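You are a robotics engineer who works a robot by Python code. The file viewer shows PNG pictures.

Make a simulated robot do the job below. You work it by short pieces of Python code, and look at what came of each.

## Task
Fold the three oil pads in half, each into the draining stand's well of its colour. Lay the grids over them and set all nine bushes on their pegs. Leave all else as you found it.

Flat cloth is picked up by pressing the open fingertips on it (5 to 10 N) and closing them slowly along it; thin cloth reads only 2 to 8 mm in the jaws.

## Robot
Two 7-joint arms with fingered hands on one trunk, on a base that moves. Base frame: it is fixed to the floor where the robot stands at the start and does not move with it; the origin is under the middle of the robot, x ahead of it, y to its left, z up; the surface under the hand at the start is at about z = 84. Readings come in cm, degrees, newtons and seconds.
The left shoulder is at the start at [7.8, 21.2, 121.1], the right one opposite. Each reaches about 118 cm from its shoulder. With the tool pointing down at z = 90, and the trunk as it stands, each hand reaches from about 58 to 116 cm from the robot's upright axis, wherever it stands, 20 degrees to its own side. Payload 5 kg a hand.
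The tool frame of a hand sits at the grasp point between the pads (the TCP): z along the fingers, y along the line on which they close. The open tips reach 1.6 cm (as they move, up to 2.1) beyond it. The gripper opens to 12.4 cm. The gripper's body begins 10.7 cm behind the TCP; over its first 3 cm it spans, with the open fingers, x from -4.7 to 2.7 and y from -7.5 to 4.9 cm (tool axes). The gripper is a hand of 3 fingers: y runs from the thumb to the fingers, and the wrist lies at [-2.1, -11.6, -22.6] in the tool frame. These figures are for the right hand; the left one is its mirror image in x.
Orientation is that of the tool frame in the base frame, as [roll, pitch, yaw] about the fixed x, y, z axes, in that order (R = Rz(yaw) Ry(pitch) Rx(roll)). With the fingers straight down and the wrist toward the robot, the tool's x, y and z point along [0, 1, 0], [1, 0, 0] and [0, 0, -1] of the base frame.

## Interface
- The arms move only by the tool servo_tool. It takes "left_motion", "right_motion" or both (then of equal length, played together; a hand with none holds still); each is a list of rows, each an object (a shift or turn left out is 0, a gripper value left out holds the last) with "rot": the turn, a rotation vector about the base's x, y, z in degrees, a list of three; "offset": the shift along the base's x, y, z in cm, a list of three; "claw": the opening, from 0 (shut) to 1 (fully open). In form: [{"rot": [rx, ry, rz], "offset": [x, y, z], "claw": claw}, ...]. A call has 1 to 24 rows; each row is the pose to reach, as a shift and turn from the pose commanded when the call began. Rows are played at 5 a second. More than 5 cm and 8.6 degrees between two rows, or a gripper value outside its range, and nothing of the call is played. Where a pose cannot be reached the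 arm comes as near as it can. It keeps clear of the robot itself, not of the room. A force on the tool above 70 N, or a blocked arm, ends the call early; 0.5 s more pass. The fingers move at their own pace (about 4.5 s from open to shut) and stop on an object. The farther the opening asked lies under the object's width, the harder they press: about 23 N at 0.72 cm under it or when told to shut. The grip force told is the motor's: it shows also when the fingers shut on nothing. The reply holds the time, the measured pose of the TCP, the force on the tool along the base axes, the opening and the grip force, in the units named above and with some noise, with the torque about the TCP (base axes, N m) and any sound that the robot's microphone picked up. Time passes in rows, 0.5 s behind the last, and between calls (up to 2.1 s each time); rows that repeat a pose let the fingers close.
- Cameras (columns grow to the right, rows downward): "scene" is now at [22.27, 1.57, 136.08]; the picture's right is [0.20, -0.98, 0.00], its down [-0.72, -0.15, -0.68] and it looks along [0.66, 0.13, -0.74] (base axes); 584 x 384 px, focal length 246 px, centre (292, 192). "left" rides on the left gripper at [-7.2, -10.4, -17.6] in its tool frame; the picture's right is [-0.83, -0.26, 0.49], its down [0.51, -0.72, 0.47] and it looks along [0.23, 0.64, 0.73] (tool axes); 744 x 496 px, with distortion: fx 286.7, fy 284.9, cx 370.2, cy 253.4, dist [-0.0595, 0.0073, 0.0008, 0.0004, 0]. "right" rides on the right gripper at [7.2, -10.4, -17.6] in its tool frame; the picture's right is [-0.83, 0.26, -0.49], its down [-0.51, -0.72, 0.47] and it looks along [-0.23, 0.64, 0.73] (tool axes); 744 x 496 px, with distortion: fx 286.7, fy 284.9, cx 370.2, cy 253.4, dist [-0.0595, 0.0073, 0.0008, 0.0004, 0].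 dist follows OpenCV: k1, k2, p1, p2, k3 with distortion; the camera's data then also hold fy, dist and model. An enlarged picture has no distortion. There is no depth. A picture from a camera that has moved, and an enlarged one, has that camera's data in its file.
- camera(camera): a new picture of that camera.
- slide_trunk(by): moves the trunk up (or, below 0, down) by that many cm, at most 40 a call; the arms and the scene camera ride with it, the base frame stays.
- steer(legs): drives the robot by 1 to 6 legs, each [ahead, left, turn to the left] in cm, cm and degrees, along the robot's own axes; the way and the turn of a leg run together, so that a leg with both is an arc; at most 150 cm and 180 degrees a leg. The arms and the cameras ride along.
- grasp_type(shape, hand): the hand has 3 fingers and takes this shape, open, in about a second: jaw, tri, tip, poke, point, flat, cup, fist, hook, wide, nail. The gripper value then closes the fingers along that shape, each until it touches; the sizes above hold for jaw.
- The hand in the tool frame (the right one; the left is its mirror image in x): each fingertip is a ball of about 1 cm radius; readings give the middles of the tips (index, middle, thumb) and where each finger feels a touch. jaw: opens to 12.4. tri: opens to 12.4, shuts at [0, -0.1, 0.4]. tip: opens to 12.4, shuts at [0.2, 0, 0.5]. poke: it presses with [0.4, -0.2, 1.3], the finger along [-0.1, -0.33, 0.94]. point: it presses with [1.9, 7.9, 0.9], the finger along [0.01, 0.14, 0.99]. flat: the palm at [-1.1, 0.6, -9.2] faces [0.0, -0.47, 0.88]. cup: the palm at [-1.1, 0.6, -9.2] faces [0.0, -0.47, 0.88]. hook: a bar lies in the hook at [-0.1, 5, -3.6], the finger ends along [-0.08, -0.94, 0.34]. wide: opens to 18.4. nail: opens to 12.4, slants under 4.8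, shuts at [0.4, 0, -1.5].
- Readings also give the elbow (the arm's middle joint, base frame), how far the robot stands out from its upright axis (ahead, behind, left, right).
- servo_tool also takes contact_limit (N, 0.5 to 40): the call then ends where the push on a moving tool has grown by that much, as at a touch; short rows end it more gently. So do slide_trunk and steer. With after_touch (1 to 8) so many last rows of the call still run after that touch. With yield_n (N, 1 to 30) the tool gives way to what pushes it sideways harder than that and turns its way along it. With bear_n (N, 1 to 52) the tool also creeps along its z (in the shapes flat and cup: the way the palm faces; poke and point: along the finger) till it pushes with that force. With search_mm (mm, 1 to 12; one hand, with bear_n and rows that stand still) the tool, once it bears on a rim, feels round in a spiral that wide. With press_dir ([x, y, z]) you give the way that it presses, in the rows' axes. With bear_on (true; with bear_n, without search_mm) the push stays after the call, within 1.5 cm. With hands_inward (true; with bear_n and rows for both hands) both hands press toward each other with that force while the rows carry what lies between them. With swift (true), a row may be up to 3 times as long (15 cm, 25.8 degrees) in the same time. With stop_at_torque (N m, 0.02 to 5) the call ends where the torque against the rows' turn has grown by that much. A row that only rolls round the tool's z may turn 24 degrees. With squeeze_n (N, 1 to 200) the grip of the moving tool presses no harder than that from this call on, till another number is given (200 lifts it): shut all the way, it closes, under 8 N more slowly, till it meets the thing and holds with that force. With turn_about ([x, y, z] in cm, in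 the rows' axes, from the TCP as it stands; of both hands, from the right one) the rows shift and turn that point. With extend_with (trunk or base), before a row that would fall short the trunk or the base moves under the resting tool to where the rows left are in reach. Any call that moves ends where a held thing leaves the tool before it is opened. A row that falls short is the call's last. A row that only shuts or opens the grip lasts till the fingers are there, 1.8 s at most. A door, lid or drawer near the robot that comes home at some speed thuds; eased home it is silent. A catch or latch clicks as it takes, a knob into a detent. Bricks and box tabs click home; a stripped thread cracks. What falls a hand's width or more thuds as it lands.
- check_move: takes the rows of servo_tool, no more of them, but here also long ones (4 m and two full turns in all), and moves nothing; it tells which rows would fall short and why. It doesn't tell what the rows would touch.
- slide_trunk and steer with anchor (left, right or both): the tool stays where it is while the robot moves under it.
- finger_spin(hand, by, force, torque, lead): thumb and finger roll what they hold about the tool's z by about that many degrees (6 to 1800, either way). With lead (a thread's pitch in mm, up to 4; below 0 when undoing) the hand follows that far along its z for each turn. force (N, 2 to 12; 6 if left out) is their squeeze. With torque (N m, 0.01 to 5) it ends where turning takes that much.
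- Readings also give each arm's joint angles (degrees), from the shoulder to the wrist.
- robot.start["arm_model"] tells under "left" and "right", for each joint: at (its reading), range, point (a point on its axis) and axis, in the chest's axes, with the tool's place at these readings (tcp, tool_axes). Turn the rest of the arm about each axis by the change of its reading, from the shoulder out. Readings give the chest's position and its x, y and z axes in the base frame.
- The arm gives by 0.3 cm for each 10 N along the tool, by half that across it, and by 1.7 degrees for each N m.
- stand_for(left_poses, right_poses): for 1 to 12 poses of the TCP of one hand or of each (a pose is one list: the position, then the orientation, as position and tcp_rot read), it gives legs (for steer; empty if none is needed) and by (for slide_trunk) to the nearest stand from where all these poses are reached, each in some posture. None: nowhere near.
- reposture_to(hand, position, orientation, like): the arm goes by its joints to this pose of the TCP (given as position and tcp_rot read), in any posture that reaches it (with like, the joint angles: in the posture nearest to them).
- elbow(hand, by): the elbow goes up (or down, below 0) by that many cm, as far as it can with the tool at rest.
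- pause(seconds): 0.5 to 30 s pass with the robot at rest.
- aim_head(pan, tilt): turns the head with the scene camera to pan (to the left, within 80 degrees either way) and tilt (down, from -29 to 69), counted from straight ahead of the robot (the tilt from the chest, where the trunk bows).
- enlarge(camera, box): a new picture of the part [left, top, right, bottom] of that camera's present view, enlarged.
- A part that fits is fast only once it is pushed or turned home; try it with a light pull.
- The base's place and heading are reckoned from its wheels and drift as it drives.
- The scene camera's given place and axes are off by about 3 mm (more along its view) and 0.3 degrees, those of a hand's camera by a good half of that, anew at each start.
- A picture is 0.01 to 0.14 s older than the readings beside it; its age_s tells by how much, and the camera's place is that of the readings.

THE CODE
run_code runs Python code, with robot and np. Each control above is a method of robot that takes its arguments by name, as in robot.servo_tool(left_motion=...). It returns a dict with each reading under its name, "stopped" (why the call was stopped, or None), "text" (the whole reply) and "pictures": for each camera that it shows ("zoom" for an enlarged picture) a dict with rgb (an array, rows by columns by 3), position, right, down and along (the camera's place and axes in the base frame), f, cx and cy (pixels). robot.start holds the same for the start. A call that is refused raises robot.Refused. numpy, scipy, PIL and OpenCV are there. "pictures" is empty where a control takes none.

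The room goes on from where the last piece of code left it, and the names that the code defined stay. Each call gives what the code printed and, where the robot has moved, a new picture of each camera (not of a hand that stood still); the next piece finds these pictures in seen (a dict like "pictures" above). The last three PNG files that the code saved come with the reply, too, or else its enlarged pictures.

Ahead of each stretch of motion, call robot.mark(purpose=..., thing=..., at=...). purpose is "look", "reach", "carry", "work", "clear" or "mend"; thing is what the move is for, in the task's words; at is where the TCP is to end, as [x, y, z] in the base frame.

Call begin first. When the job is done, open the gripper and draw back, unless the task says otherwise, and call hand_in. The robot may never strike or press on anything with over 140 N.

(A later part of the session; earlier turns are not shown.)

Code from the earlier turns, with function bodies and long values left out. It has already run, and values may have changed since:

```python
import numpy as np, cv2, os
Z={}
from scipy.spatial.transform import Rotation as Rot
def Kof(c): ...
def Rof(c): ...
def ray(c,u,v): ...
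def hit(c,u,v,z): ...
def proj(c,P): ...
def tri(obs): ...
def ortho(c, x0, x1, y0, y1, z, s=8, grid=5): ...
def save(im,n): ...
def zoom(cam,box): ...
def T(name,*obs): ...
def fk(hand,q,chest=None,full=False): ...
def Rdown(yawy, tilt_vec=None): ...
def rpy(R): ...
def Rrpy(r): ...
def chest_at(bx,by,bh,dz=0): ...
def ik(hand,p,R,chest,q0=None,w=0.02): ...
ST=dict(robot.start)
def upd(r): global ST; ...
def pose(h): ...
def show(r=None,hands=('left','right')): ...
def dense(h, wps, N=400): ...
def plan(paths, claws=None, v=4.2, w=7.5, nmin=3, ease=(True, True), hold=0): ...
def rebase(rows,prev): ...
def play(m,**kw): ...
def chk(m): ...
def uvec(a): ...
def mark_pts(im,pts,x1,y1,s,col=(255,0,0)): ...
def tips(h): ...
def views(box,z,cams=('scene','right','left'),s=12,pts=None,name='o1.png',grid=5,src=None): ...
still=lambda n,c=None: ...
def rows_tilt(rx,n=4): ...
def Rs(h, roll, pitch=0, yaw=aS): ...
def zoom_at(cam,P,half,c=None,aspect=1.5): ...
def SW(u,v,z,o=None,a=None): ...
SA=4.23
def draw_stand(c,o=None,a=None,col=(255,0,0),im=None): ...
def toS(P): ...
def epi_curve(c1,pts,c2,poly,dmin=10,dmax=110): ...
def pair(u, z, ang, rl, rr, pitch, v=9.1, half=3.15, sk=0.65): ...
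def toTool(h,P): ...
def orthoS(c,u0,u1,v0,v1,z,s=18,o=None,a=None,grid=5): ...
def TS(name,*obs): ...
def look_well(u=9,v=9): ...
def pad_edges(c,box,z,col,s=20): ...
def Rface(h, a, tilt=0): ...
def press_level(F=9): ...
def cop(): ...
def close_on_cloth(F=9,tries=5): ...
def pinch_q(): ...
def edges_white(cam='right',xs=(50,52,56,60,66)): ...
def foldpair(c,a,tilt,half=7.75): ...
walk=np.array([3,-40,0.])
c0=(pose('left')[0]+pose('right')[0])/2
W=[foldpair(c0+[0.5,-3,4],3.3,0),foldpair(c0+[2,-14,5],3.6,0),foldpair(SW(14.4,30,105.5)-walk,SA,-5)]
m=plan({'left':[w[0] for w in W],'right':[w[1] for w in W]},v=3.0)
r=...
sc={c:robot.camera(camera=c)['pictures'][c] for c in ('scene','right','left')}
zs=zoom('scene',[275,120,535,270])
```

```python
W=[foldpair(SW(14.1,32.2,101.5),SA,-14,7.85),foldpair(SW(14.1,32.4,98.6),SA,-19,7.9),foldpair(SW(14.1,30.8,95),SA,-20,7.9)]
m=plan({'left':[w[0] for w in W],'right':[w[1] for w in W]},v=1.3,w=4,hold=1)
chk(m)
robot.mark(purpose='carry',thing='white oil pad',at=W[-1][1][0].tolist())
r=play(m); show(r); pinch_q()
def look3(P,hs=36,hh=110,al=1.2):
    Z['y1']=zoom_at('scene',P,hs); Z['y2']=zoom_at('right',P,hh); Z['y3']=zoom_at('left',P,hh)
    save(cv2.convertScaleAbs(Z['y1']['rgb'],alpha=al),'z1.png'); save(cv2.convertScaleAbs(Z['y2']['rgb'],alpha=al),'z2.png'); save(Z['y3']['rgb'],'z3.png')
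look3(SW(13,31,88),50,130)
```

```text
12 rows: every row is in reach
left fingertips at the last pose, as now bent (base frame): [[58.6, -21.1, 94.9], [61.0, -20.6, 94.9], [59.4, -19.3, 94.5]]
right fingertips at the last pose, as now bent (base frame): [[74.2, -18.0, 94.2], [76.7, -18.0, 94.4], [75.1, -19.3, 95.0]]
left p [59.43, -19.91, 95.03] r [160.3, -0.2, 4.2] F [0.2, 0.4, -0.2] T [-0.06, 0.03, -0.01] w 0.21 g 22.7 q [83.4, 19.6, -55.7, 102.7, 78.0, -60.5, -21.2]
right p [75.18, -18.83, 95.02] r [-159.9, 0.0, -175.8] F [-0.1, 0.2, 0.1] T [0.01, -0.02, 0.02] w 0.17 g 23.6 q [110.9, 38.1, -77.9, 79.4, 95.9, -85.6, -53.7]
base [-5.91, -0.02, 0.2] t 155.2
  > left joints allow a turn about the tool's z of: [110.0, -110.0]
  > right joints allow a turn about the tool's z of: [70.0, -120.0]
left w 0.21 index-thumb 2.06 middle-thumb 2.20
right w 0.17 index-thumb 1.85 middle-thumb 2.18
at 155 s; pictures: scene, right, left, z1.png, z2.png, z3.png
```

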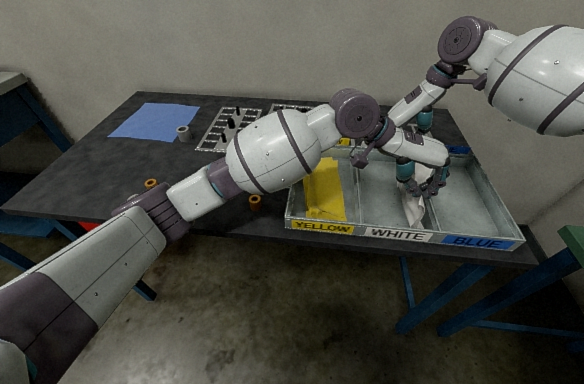

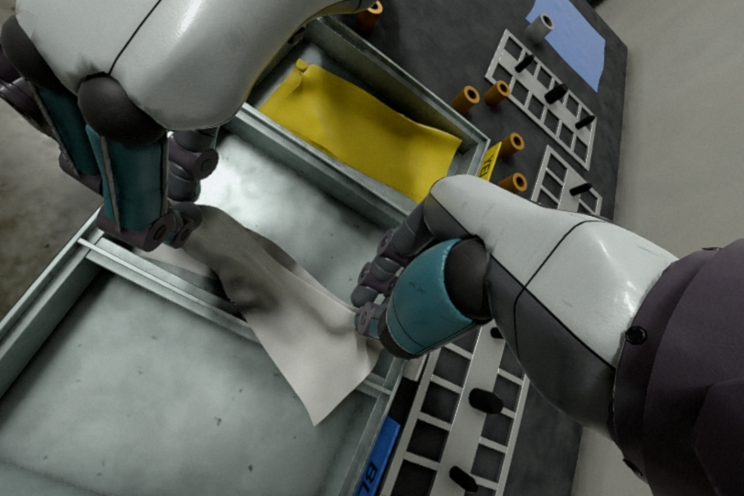

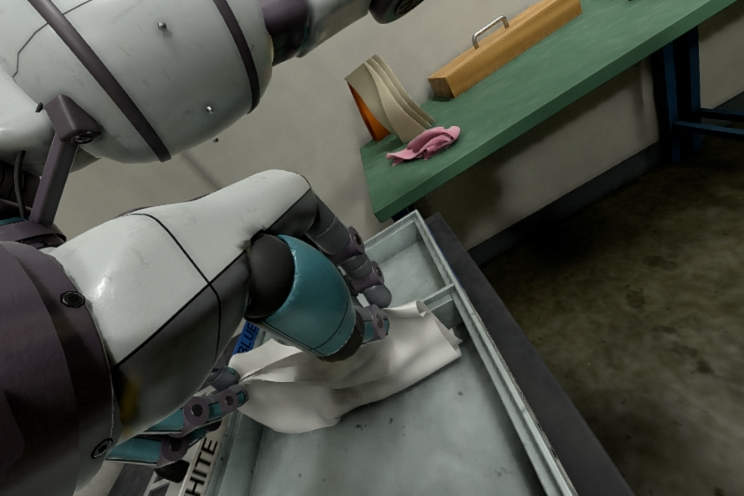

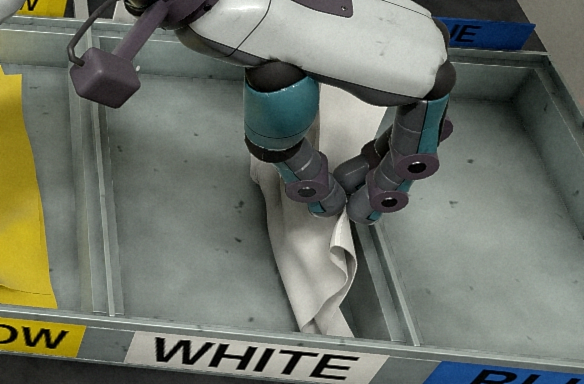

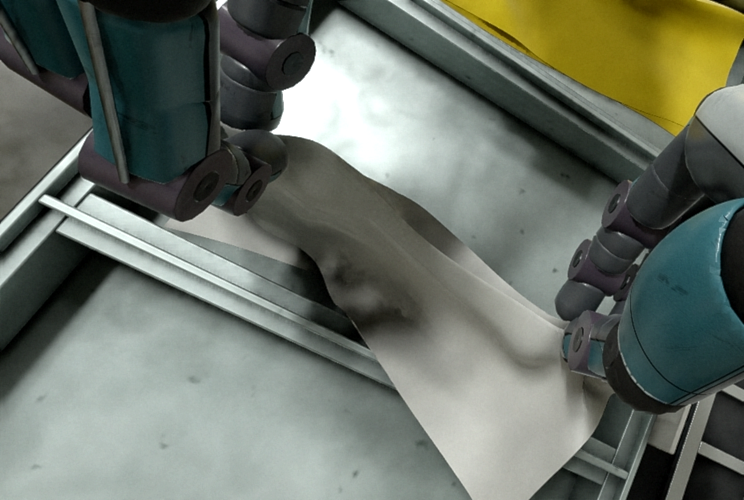

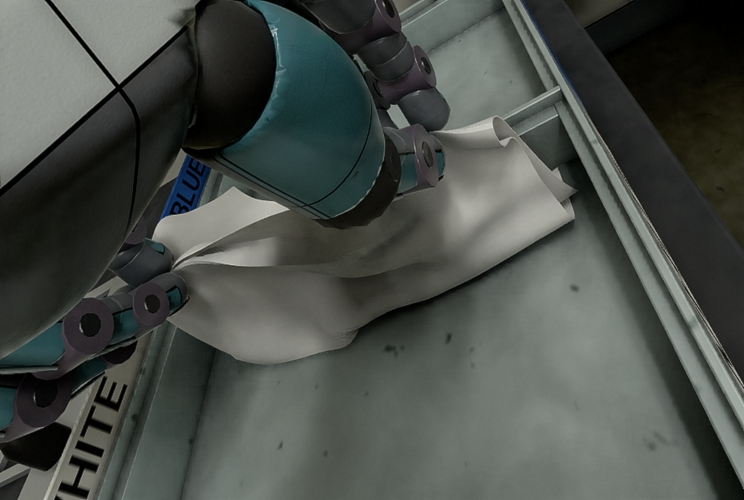

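```python
W=[foldpair(SW(14.1,28.3,91.5),SA,-21,7.95),foldpair(SW(14.1,25.0,88.3),SA,-20,7.95)]
m=plan({'left':[w[0] for w in W],'right':[w[1] for w in W]},v=1.2,w=4,hold=1)
robot.mark(purpose='carry',thing='white oil pad',at=W[-1][1][0].tolist())
r=play(m,contact_limit=8); show(r); pinch_q()
look3(SW(13,29,86),50,130)
```

```text
left p [59.0, -14.19, 88.28] r [159.7, 0.2, 4.2] F [0.5, -0.4, -0.5] T [-0.02, 0.05, -0.07] w 0.21 g 23.0 q [77.0, 26.1, -55.1, 104.0, 81.1, -57.2, -29.2]
right p [74.82, -12.95, 88.32] r [-159.9, -0.1, -175.8] F [-0.1, 0.4, -0.1] T [-0.04, -0.02, 0.02] w 0.17 g 22.8 q [107.0, 33.6, -79.8, 78.8, 92.5, -80.5, -50.7]
base [-5.91, -0.02, 0.2] t 159.5
  > left joints allow a turn about the tool's z of: [110.0, -120.0]
  > right joints allow a turn about the tool's z of: [70.0, -120.0]
left w 0.21 index-thumb 2.06 middle-thumb 2.20
right w 0.17 index-thumb 1.85 middle-thumb 2.18
at 160 s; pictures: scene, right, left, z1.png, z2.png, z3.png
```

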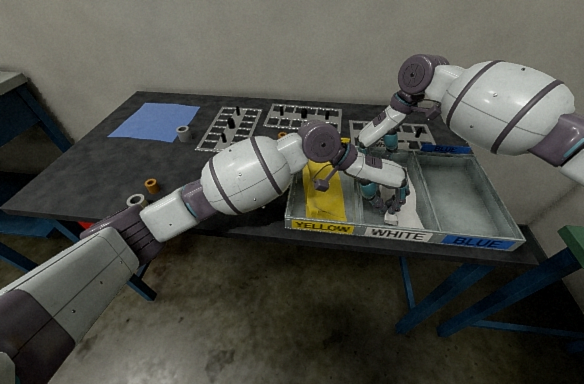

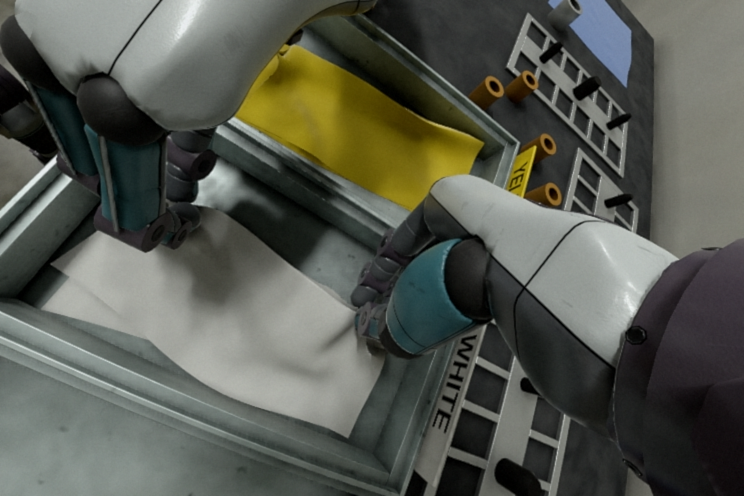

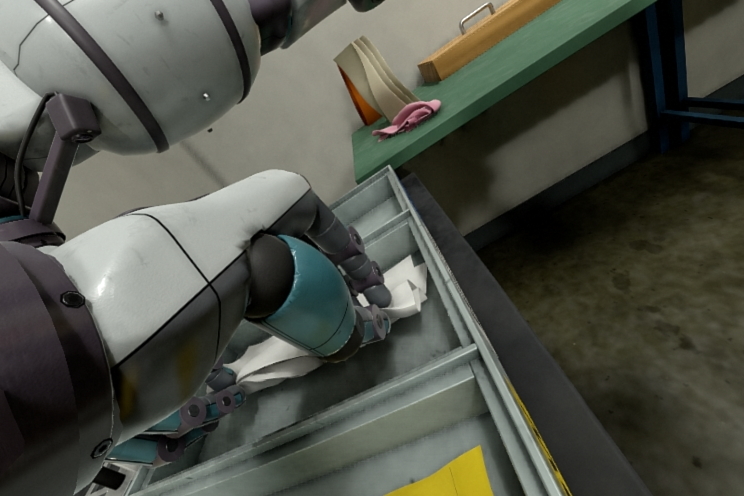

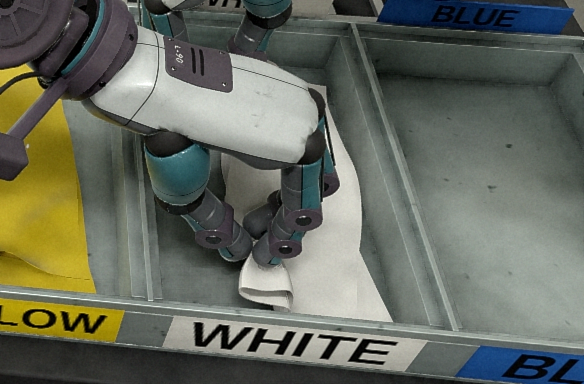

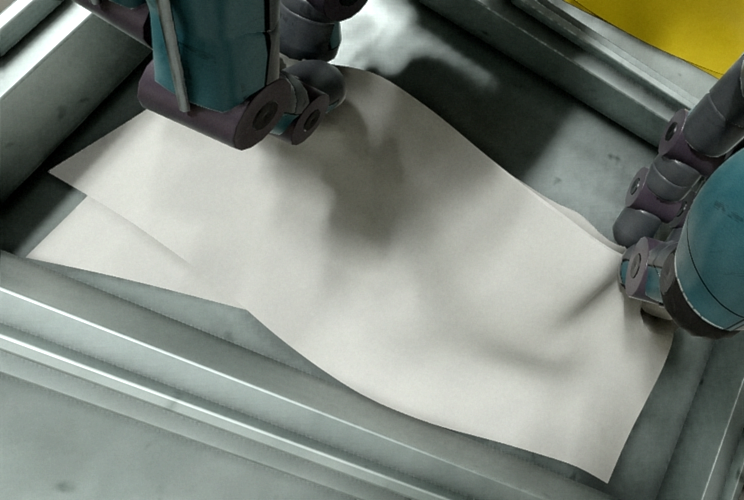

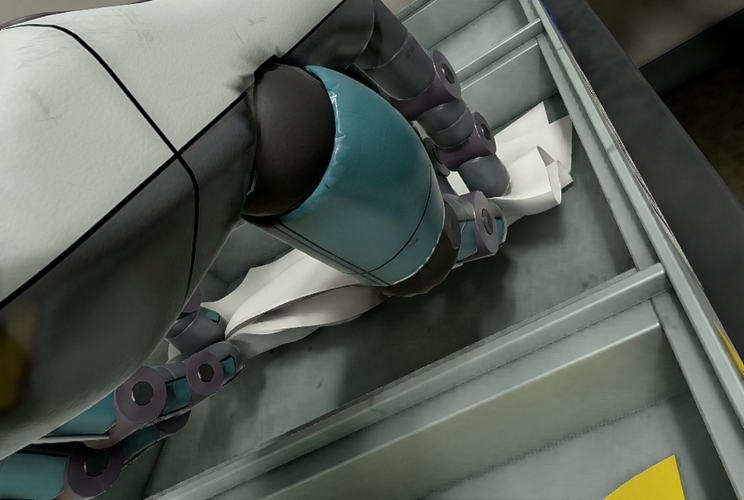

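```python
sc={c:robot.camera(camera=c)['pictures'][c] for c in ('scene','right','left')}
save(np.hstack([orthoS(c,-2,31,16,38,84.6,s=18) for c in (Z['y1'],sc['right'],Z['y3'])]),'o1.png')
for n,uv in dict(top_near=(50,173),bot_near=(27,257),top_far=(608,481),cross=(247,309),mid=(400,412)).items(): print(n,toS(hit(Z['y2'],*uv,84.6)))
for n,uv in dict(a=(543,101),b=(570,115)).items(): print(n,toS(hit(Z['y3'],*uv,84.6)))
TS('top near',('y2',50,173),('y3',570,115)); TS('bot near',('y2',27,257),('y3',543,101))
```

```text
top_near [ 1.78 32.   84.6 ]
bot_near [ 3.04 34.61 84.6 ]
top_far [26.   34.11 84.6 ]
cross [ 9.6  33.47 84.6 ]
mid [16.47 34.68 84.6 ]
a [ 2.55 35.05 84.6 ]
b [ 1.42 32.45 84.6 ]
top near stand [ 1.57 32.11 84.66] [0.23 0.23]
bot near stand [ 2.74 34.76 84.57] [0.28 0.28]
at 160 s; pictures: o1.png
```

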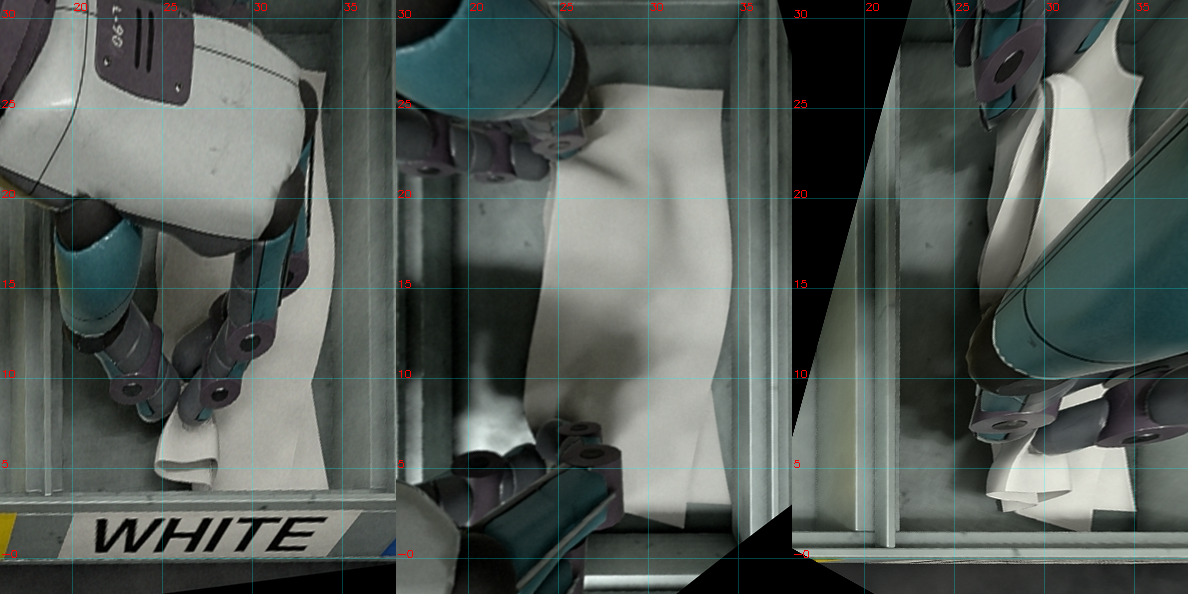

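```python
m=plan({'left':[(SW(6.4,26.3,87.3),Rface('left',SA,-24))],'right':[(SW(22.4,24.6,87.3),Rface('right',SA,-24))]},v=0.8,w=3)
robot.mark(purpose='carry',thing='white oil pad',at=SW(22.4,24.6,87.3).tolist())
r=play(m,contact_limit=8); show(r)
look3(SW(13,29,86),50,130)
sc={c:robot.camera(camera=c)['pictures'][c] for c in ('scene','right','left')}
save(np.hstack([orthoS(c,-2,31,16,38,84.6,s=18) for c in (Z['y1'],sc['right'],Z['y3'])]),'o1.png')
```

```text
left p [59.27, -15.45, 87.31] r [156.1, -0.1, 4.3] F [0.4, 0.3, 0.2] T [0.0, 0.03, -0.04] w 0.21 g 22.9 q [74.8, 25.2, -54.3, 102.7, 82.3, -54.0, -32.8]
right p [75.17, -12.68, 87.4] r [-156.6, 0.0, -175.8] F [-0.2, -3.2, 3.2] T [0.2, -0.03, -0.02] w 0.14 g 23.0 q [107.4, 31.9, -81.3, 77.8, 90.0, -81.4, -49.7]
base [-5.91, -0.02, 0.2] t 161.4
  > left joints allow a turn about the tool's z of: [100.0, -120.0]
  > right joints allow a turn about the tool's z of: [70.0, -120.0]
at 161 s; pictures: scene, right, left, z2.png, z3.png, o1.png
```

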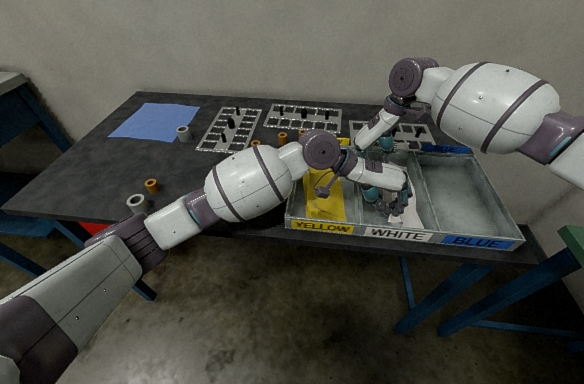

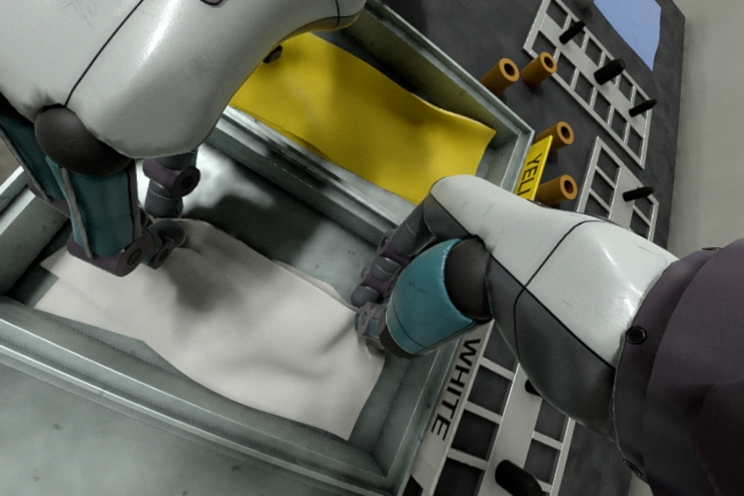

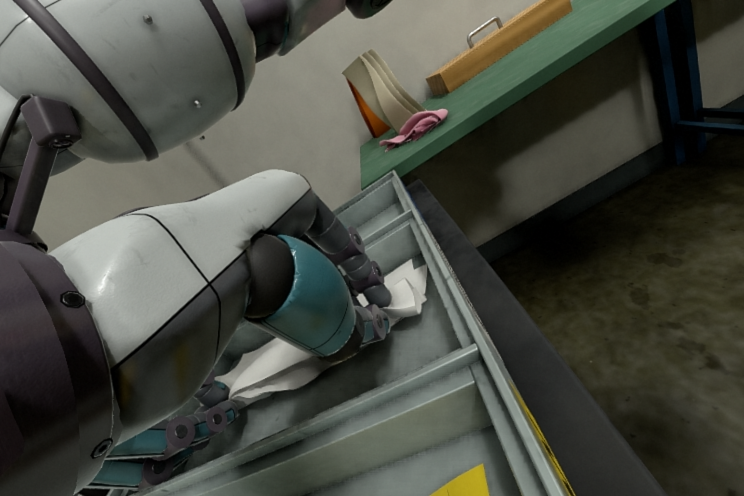

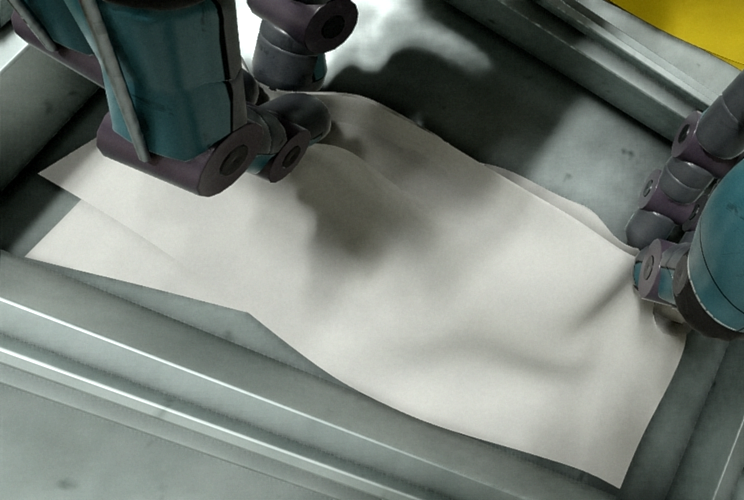

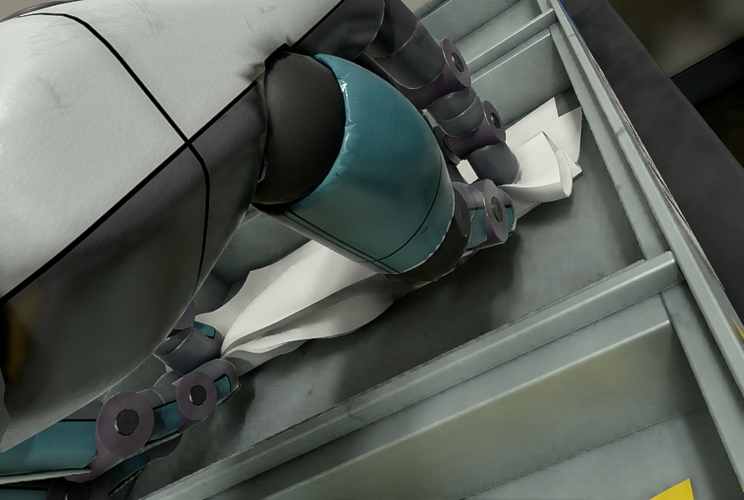

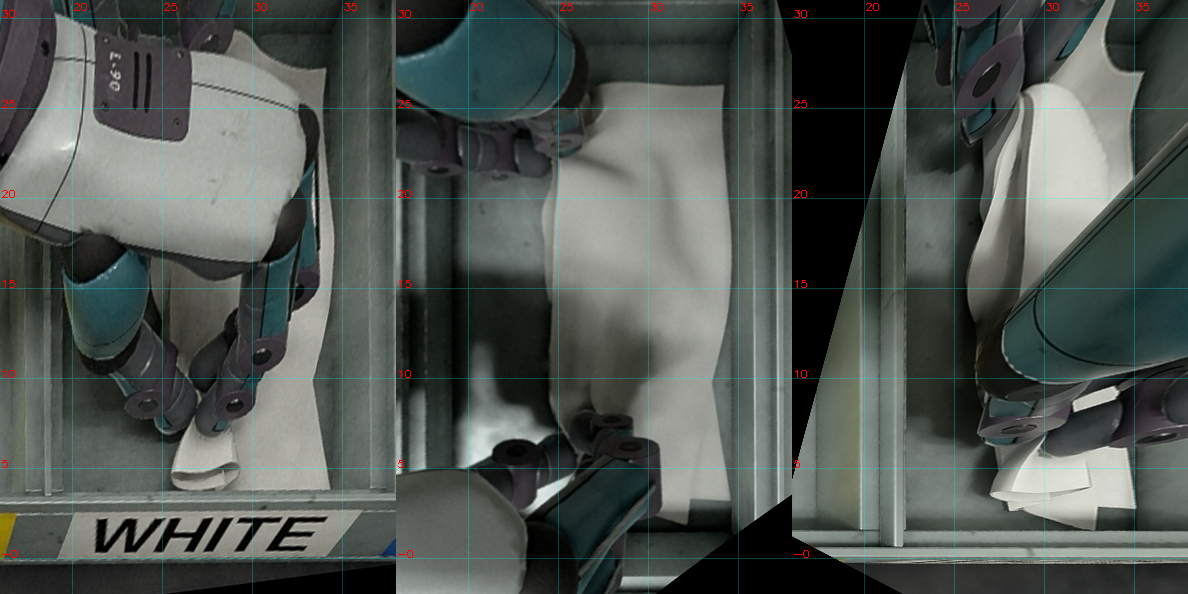

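```python
m=plan({'left':[(SW(6.4,23.4,88.2),Rface('left',SA,-14))],'right':[(SW(22.3,24.3,88.0),Rface('right',SA,-14))]},v=0.8,w=3)
robot.mark(purpose='carry',thing='white oil pad',at=SW(22.3,24.3,88).tolist())
r=play(m,contact_limit=8); show(r)
save(zoom_at('left',SW(6,27,86),80)['rgb'],'z3.png')
robot.mark(purpose='clear',thing='white oil pad',at=SW(22.3,22,99).tolist())
r=upd(robot.servo_tool(left_motion=[{'claw':0.1,'offset':[0,0,0.1]},{'claw':0.2,'offset':[0,0,0.3]},{'claw':0.25,'offset':[0,0,0.6]},{'claw':0.25,'offset':[0,0,0.9]}],right_motion=[{'claw':0.1,'offset':[0,0,0.1]},{'claw':0.2,'offset':[0,0,0.3]},{'claw':0.25,'offset':[0,0,0.6]},{'claw':0.25,'offset':[0,0,0.9]}])); show(r)
m=plan({'left':[(SW(6.4,22.4,92.5),None),(SW(6.4,19,99),Rface('left',SA,-4))],'right':[(SW(22.3,23.3,92.5),None),(SW(23.3,21,99),Rface('right',SA,-4))]},v=2.2,w=4,claws={'left':0.3,'right':0.3})
r=play(m); show(r)
Z['y1']=zoom_at('scene',SW(14,27,86),50); Z['y2']=zoom_at('right',SW(14,27,85),120); Z['y3']=zoom_at('left',SW(12,27,85),100)
save(cv2.convertScaleAbs(Z['y2']['rgb'],alpha=1.1),'z2.png')
save(np.hstack([orthoS(c,-2,31,16,38,84.6,s=18) for c in (Z['y1'],Z['y2'],Z['y3'])]),'o1.png')
```

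```text
left p [59.19, -12.43, 88.17] r [165.8, 0.0, 4.4] F [0.2, 0.1, 0.0] T [-0.02, 0.02, -0.01] w 0.21 g 22.9 q [79.7, 26.7, -56.7, 104.3, 79.0, -61.7, -26.0]
right p [75.0, -12.14, 87.9] r [-165.8, -0.1, -175.6] F [-0.1, -0.2, 0.2] T [0.07, -0.01, 0.0] w 0.07 g 22.6 q [105.1, 34.2, -77.7, 77.8, 96.0, -77.9, -53.6]
base [-5.91, -0.02, 0.2] t 163.4
  > left joints allow a turn about the tool's z of: [120.0, -110.0]
  > right joints allow a turn about the tool's z of: [80.0, -120.0]
left p [59.24, -12.41, 89.02] r [165.8, 0.1, 4.4] F [-0.1, -0.1, -0.1] T [0.0, -0.01, 0.01] w 2.94 g 0.0 q [80.2, 26.6, -56.4, 104.5, 79.3, -62.3, -25.4]
right p [75.05, -12.11, 88.74] r [-165.8, -0.1, -175.6] F [-0.1, 0.1, 0.0] T [0.0, 0.0, 0.0] w 2.9 g 0.0 q [105.5, 34.3, -77.4, 78.0, 96.2, -78.5, -53.3]
base [-5.91, -0.02, 0.2] t 164.7
  > left joints allow a turn about the tool's z of: [120.0, -110.0]
  > right joints allow a turn about the tool's z of: [80.0, -120.0]
left p [58.67, -8.14, 99.01] r [176.2, 0.2, 4.1] F [0.3, -0.2, -0.1] T [0.02, 0.05, -0.02] w 3.6 g 0.0 q [91.8, 27.9, -56.1, 107.5, 83.3, -76.1, -16.6]
right p [75.77, -8.87, 99.01] r [-175.9, 0.2, -175.9] F [-0.3, -0.5, 0.0] T [0.1, -0.05, -0.03] w 3.53 g 0.2 q [108.6, 33.6, -70.8, 77.0, 104.3, -80.5, -52.9]
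base [-5.91, -0.02, 0.2] t 166.8
  > left joints allow a turn about the tool's z of: [160.0, -170.0]
  > right joints allow a turn about the tool's z of: [120.0, -120.0]
at 167 s; pictures: scene, right, left, z3.png, z2.png, o1.png
```

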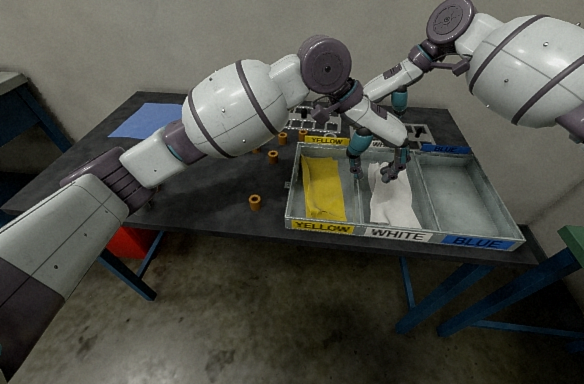

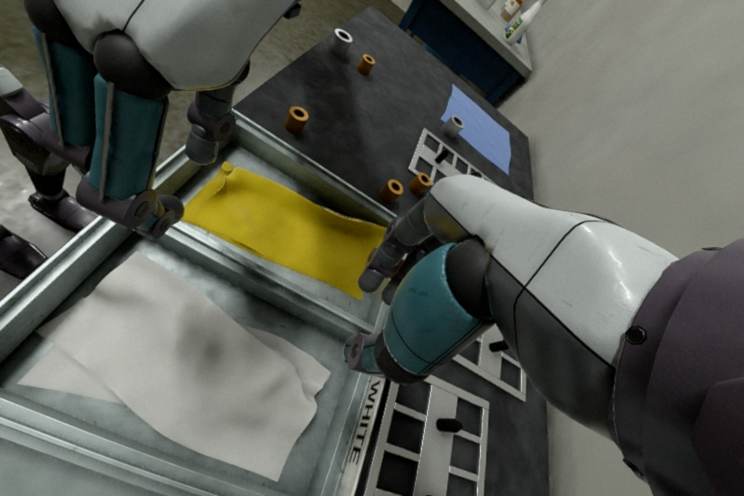

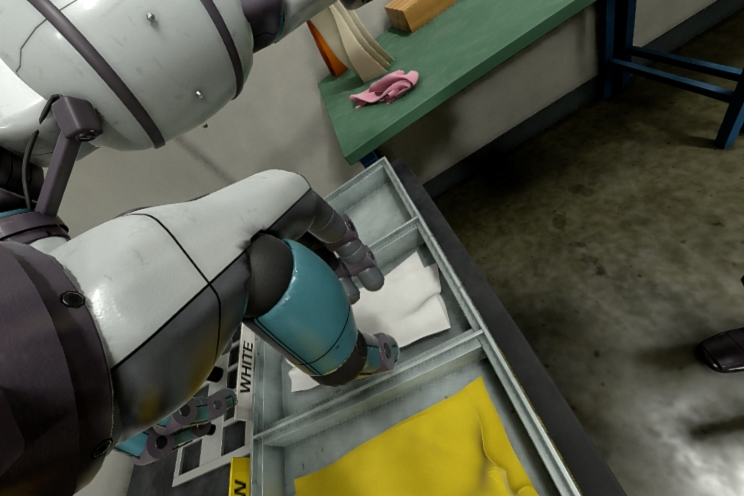

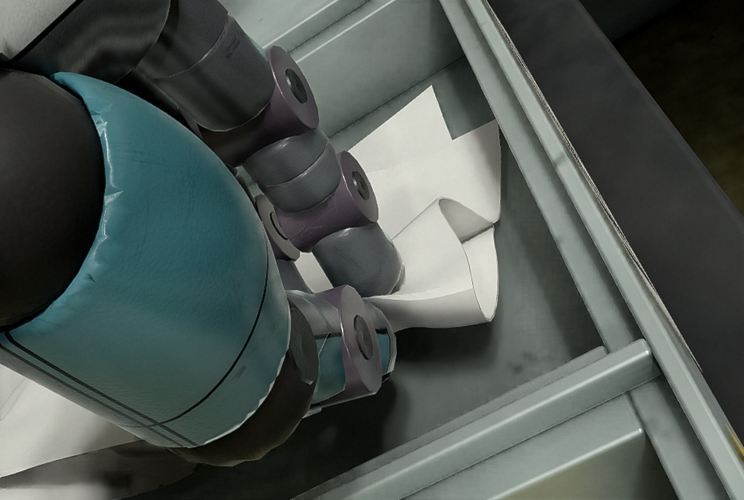

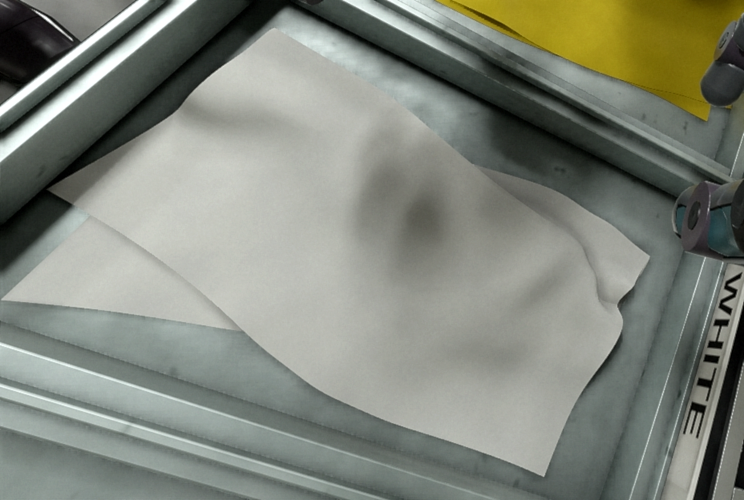

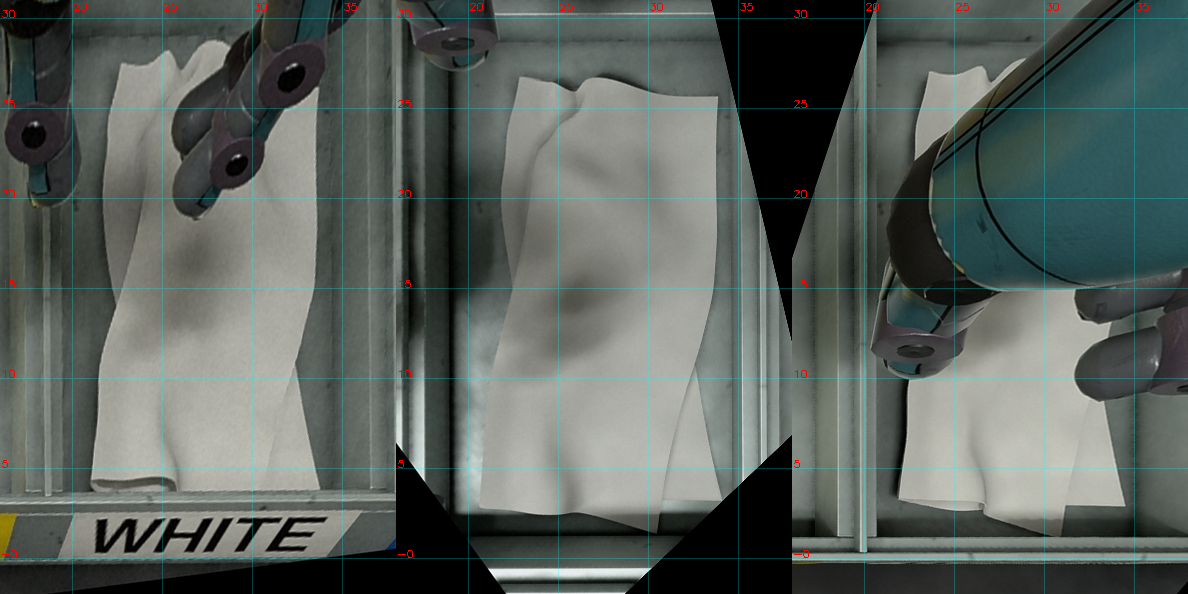

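```python
robot.mark(purpose='mend',thing='white oil pad',at=SW(4.5,22,88).tolist())
r=upd(robot.grasp_type(shape='point',hand='left')); show(r,['left']); print(ST['left_fingertips'])
Rp=Rot.from_rotvec(np.radians(12)*uvec(SA+90)).as_matrix()@Rface('left',SA)
PT=np.array([-1.9,7.9,0.9])
tip=SW(2.6,29.6,87.3)
m=plan({'left':[(tip+[0.5,0,4]-Rp@PT,Rp),(tip-Rp@PT,Rp)]},v=2.0,w=5)
chk(m)
r=play(m); show(r,['left']); print(ST['left_fingertips'], [toS(t) for t in tips('left')])
Z['y3']=zoom_at('left',SW(4,30,85),55); Z['y2']=zoom_at('right',SW(4,30,85),55)
save(Z['y3']['rgb'],'z3.png'); save(cv2.convertScaleAbs(Z['y2']['rgb'],alpha=1.2),'z2.png')
save(np.hstack([orthoS(c,-2,12,22,38,84.55,s=36,grid=1) for c in (Z['y2'],Z['y3'])]),'o1.png')
```

```text
left p [58.66, -8.13, 99.01] r [176.2, 0.2, 4.1] F [0.5, 0.1, -0.2] T [-0.01, 0.05, -0.04] w 11.9 g 0.1 q [91.8, 27.9, -56.1, 107.5, 83.3, -76.1, -16.6]
base [-5.91, -0.02, 0.2] t 168.4
[[-1.82, 7.88, -0.05], [1.48, -1.04, -6.35], [-2.48, 3.99, -3.38]]
9 rows: every row is in reach
left fingertips at the last pose, as now bent (base frame): [[56.0, -19.0, 88.3], [59.9, -9.8, 93.7], [55.9, -15.0, 91.4]]
left p [57.31, -10.96, 87.8] r [179.7, 11.8, 4.2] F [-0.1, -0.3, -0.2] T [0.03, 0.0, -0.01] w 11.9 g 0.2 q [86.5, 23.6, -61.2, 98.5, 85.0, -75.5, -18.6]
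base [-5.91, -0.02, 0.2] t 170.6
  > left joints allow a turn about the tool's z of: [30.0, -180.0]
[[-1.74, 7.8, -0.06], [1.35, -0.89, -6.92], [-2.31, 3.59, -3.28]] [array([ 3.03, 29.52, 88.25]), array([ 7.46, 20.79, 94.29]), array([ 3.13, 25.29, 91.5 ])]
at 171 s; pictures: scene, left, z3.png, z2.png, o1.png
```

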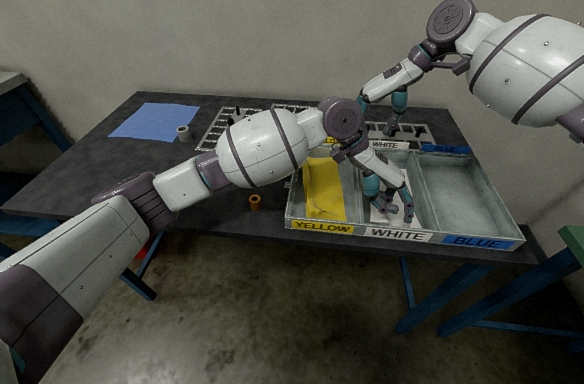

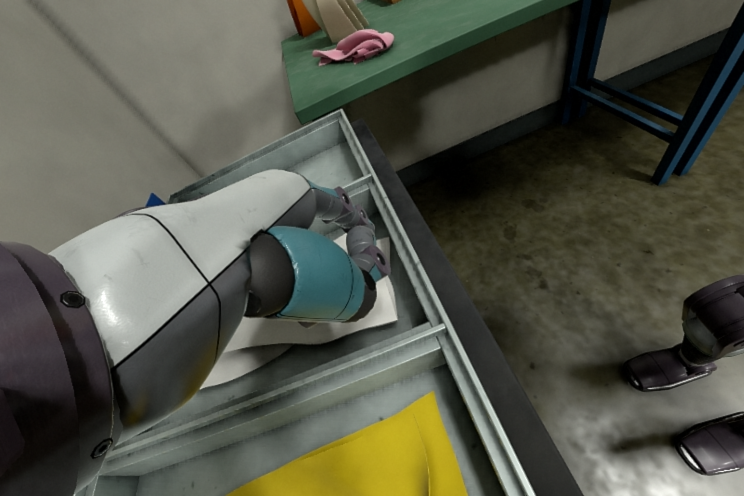

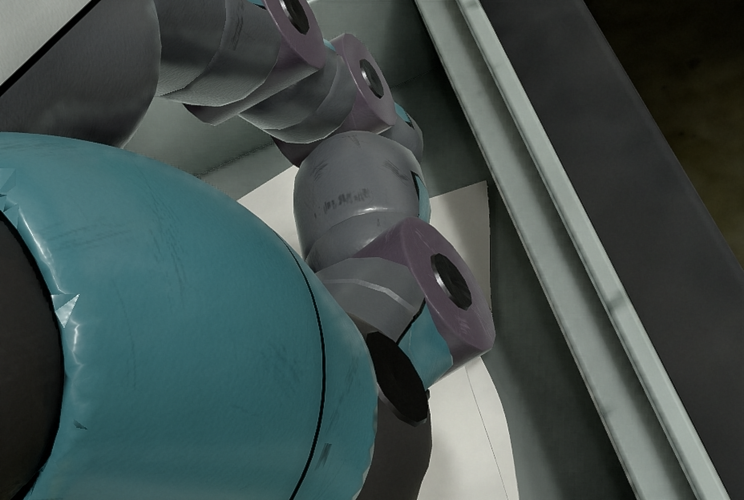

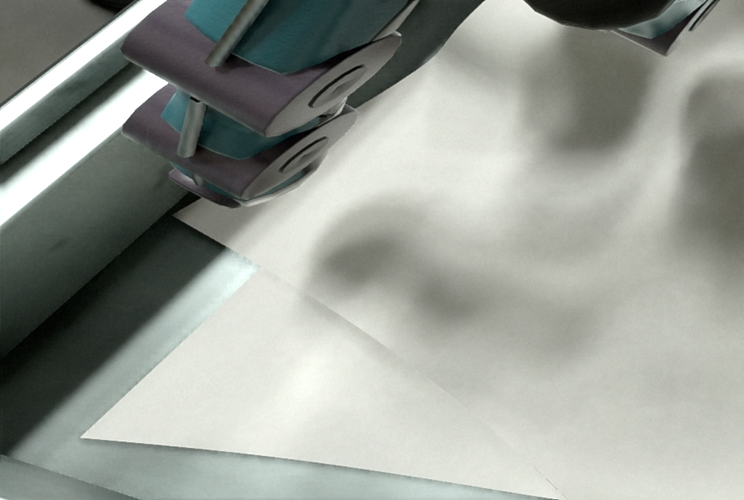

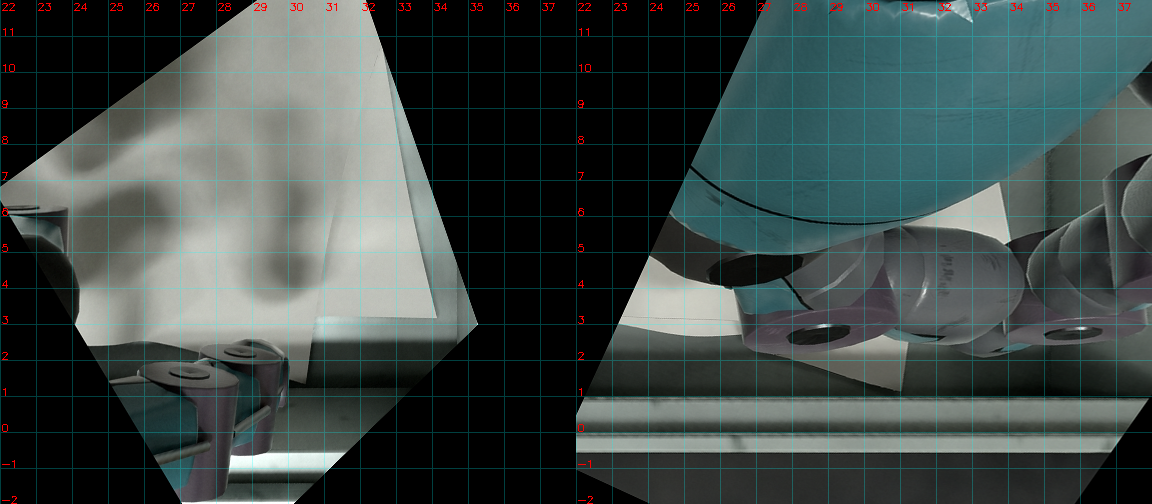

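```python
d=-0.7*uvec(SA)+0.55*uvec(SA-90)
rows=[{'offset':(d*0.5+[0,0,-0.7]).tolist()},{'offset':(d+[0,0,-1.4]).tolist()}]+[{'offset':(d+[0,0,-1.4-0.3*i]).tolist()} for i in range(1,9)]
robot.mark(purpose='mend',thing='white oil pad',at=(pose('left')[0]+d+[0,0,-2.8]).tolist())
r=upd(robot.servo_tool(left_motion=rows,contact_limit=2)); show(r,['left']); print([toS(t) for t in tips('left')])
if abs(toS(tips('left')[0])[2]-85.5)<0.5:
    d=3.2*uvec(SA-90)+0.6*uvec(SA)
    r=upd(robot.servo_tool(left_motion=[{'offset':(d*f).tolist()} for f in (0,0,0.05,0.18,0.33,0.48,0.63,0.78,0.92,1)],bear_n=3,press_dir=[0,0,-1])); show(r,['left']); print([toS(t) for t in tips('left')])
Z['y2']=zoom_at('right',SW(10,29,85),110)
save(cv2.convertScaleAbs(Z['y2']['rgb'],alpha=1.1),'z2.png')
save(orthoS(robot.camera(camera='right')['pictures']['right'],-2,31,16,38,84.6,s=18),'o1.png')
```

```text
STOPPED: stopped in row 9 (left hand): the force on the tool changed by as much as was asked; the commanded pose now lies on the row's line, as far along as the tool got
left p [56.56, -11.59, 84.79] r [179.4, 11.8, 4.2] F [0.1, -0.5, 1.5] T [-0.11, 0.01, 0.02] w 0.0 g 0.1 q [84.2, 23.4, -62.1, 98.3, 83.2, -73.7, -19.4]
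base [-5.9, -0.02, 0.2] t 173.2
  > left joints allow a turn about the tool's z of: [30.0, -180.0]
  > stopped in row 9 (left hand): the force on the tool changed by as much as was asked; the commanded pose now lies on the row's line, as far along as the tool got
[array([ 2.11, 30.13, 85.32]), array([ 6.66, 21.33, 91.28]), array([ 2.34, 25.84, 88.51])]
left p [57.42, -14.69, 84.75] r [179.5, 11.9, 4.1] F [0.1, 1.0, 3.5] T [-0.31, 0.07, -0.02] w 11.9 g 0.0 q [85.1, 19.6, -62.8, 94.9, 82.2, -73.7, -19.1]
base [-5.91, -0.02, 0.2] t 175.7
  > left joints allow a turn about the tool's z of: [30.0, -180.0]
[array([ 2.77, 33.18, 85.21]), array([ 7.3 , 24.5 , 91.24]), array([ 2.97, 29.  , 88.47])]
at 176 s; pictures: scene, left, z2.png, o1.png
```

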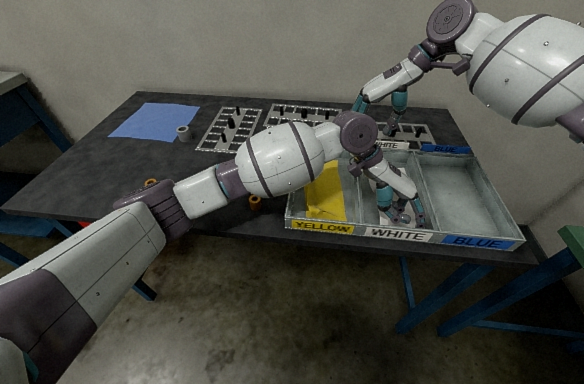

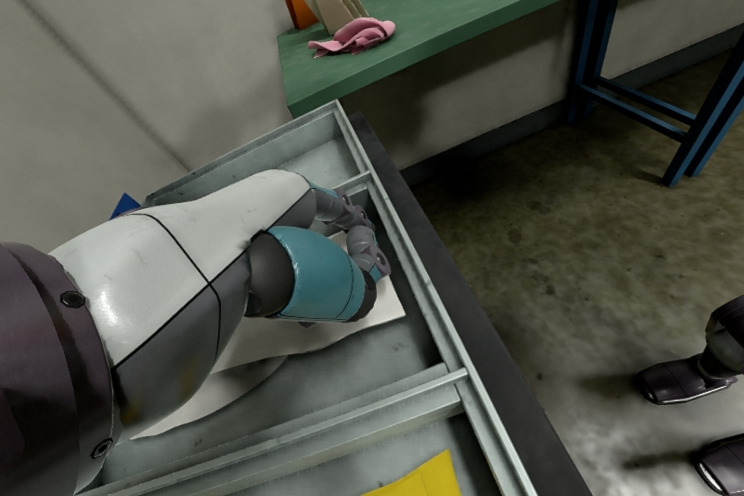

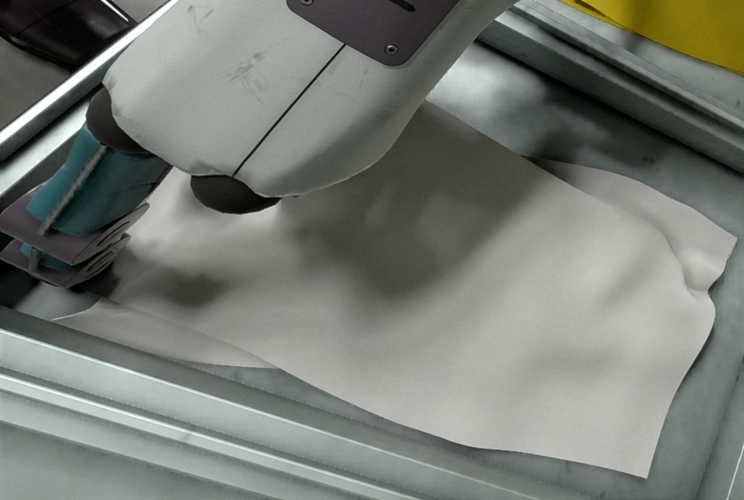

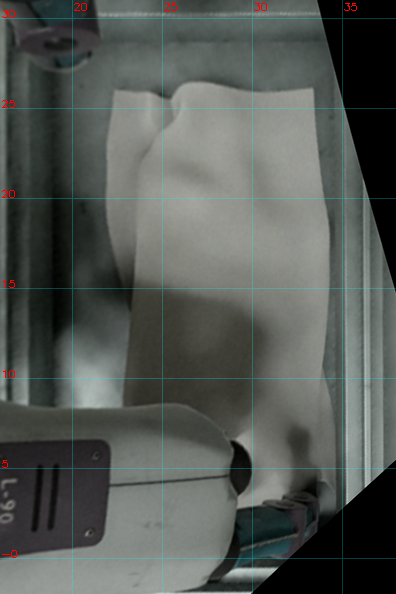

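```python
pl,Rl=pose('left')
m=plan({'left':[(pl+[0.3,0.3,4],Rl),(SW(8,14,100),Rface('left',SA))]},v=3.0,w=5)
robot.mark(purpose='clear',thing='white oil pad',at=SW(8,14,100).tolist())
r=play(m); show(r,['left'])
Z['y2']=zoom_at('right',SW(13,28,85),120); Z['y1']=zoom_at('scene',SW(14,27,86),50)
save(cv2.convertScaleAbs(Z['y2']['rgb'],alpha=1.1),'z2.png')
save(np.hstack([orthoS(c,-2,31,16,38,84.6,s=18) for c in (Z['y1'],Z['y2'])]),'o1.png')
```

```text
left p [60.04, -3.03, 99.86] r [-179.8, 0.1, 4.5] F [0.4, -0.2, -0.2] T [0.02, 0.07, -0.04] w 11.9 g 0.0 q [93.1, 30.9, -54.7, 106.7, 85.4, -80.7, -18.9]
base [-5.91, -0.02, 0.2] t 178.3
  > left joints allow a turn about the tool's z of: [160.0, -200.0]
at 178 s; pictures: scene, left, z2.png, o1.png
```

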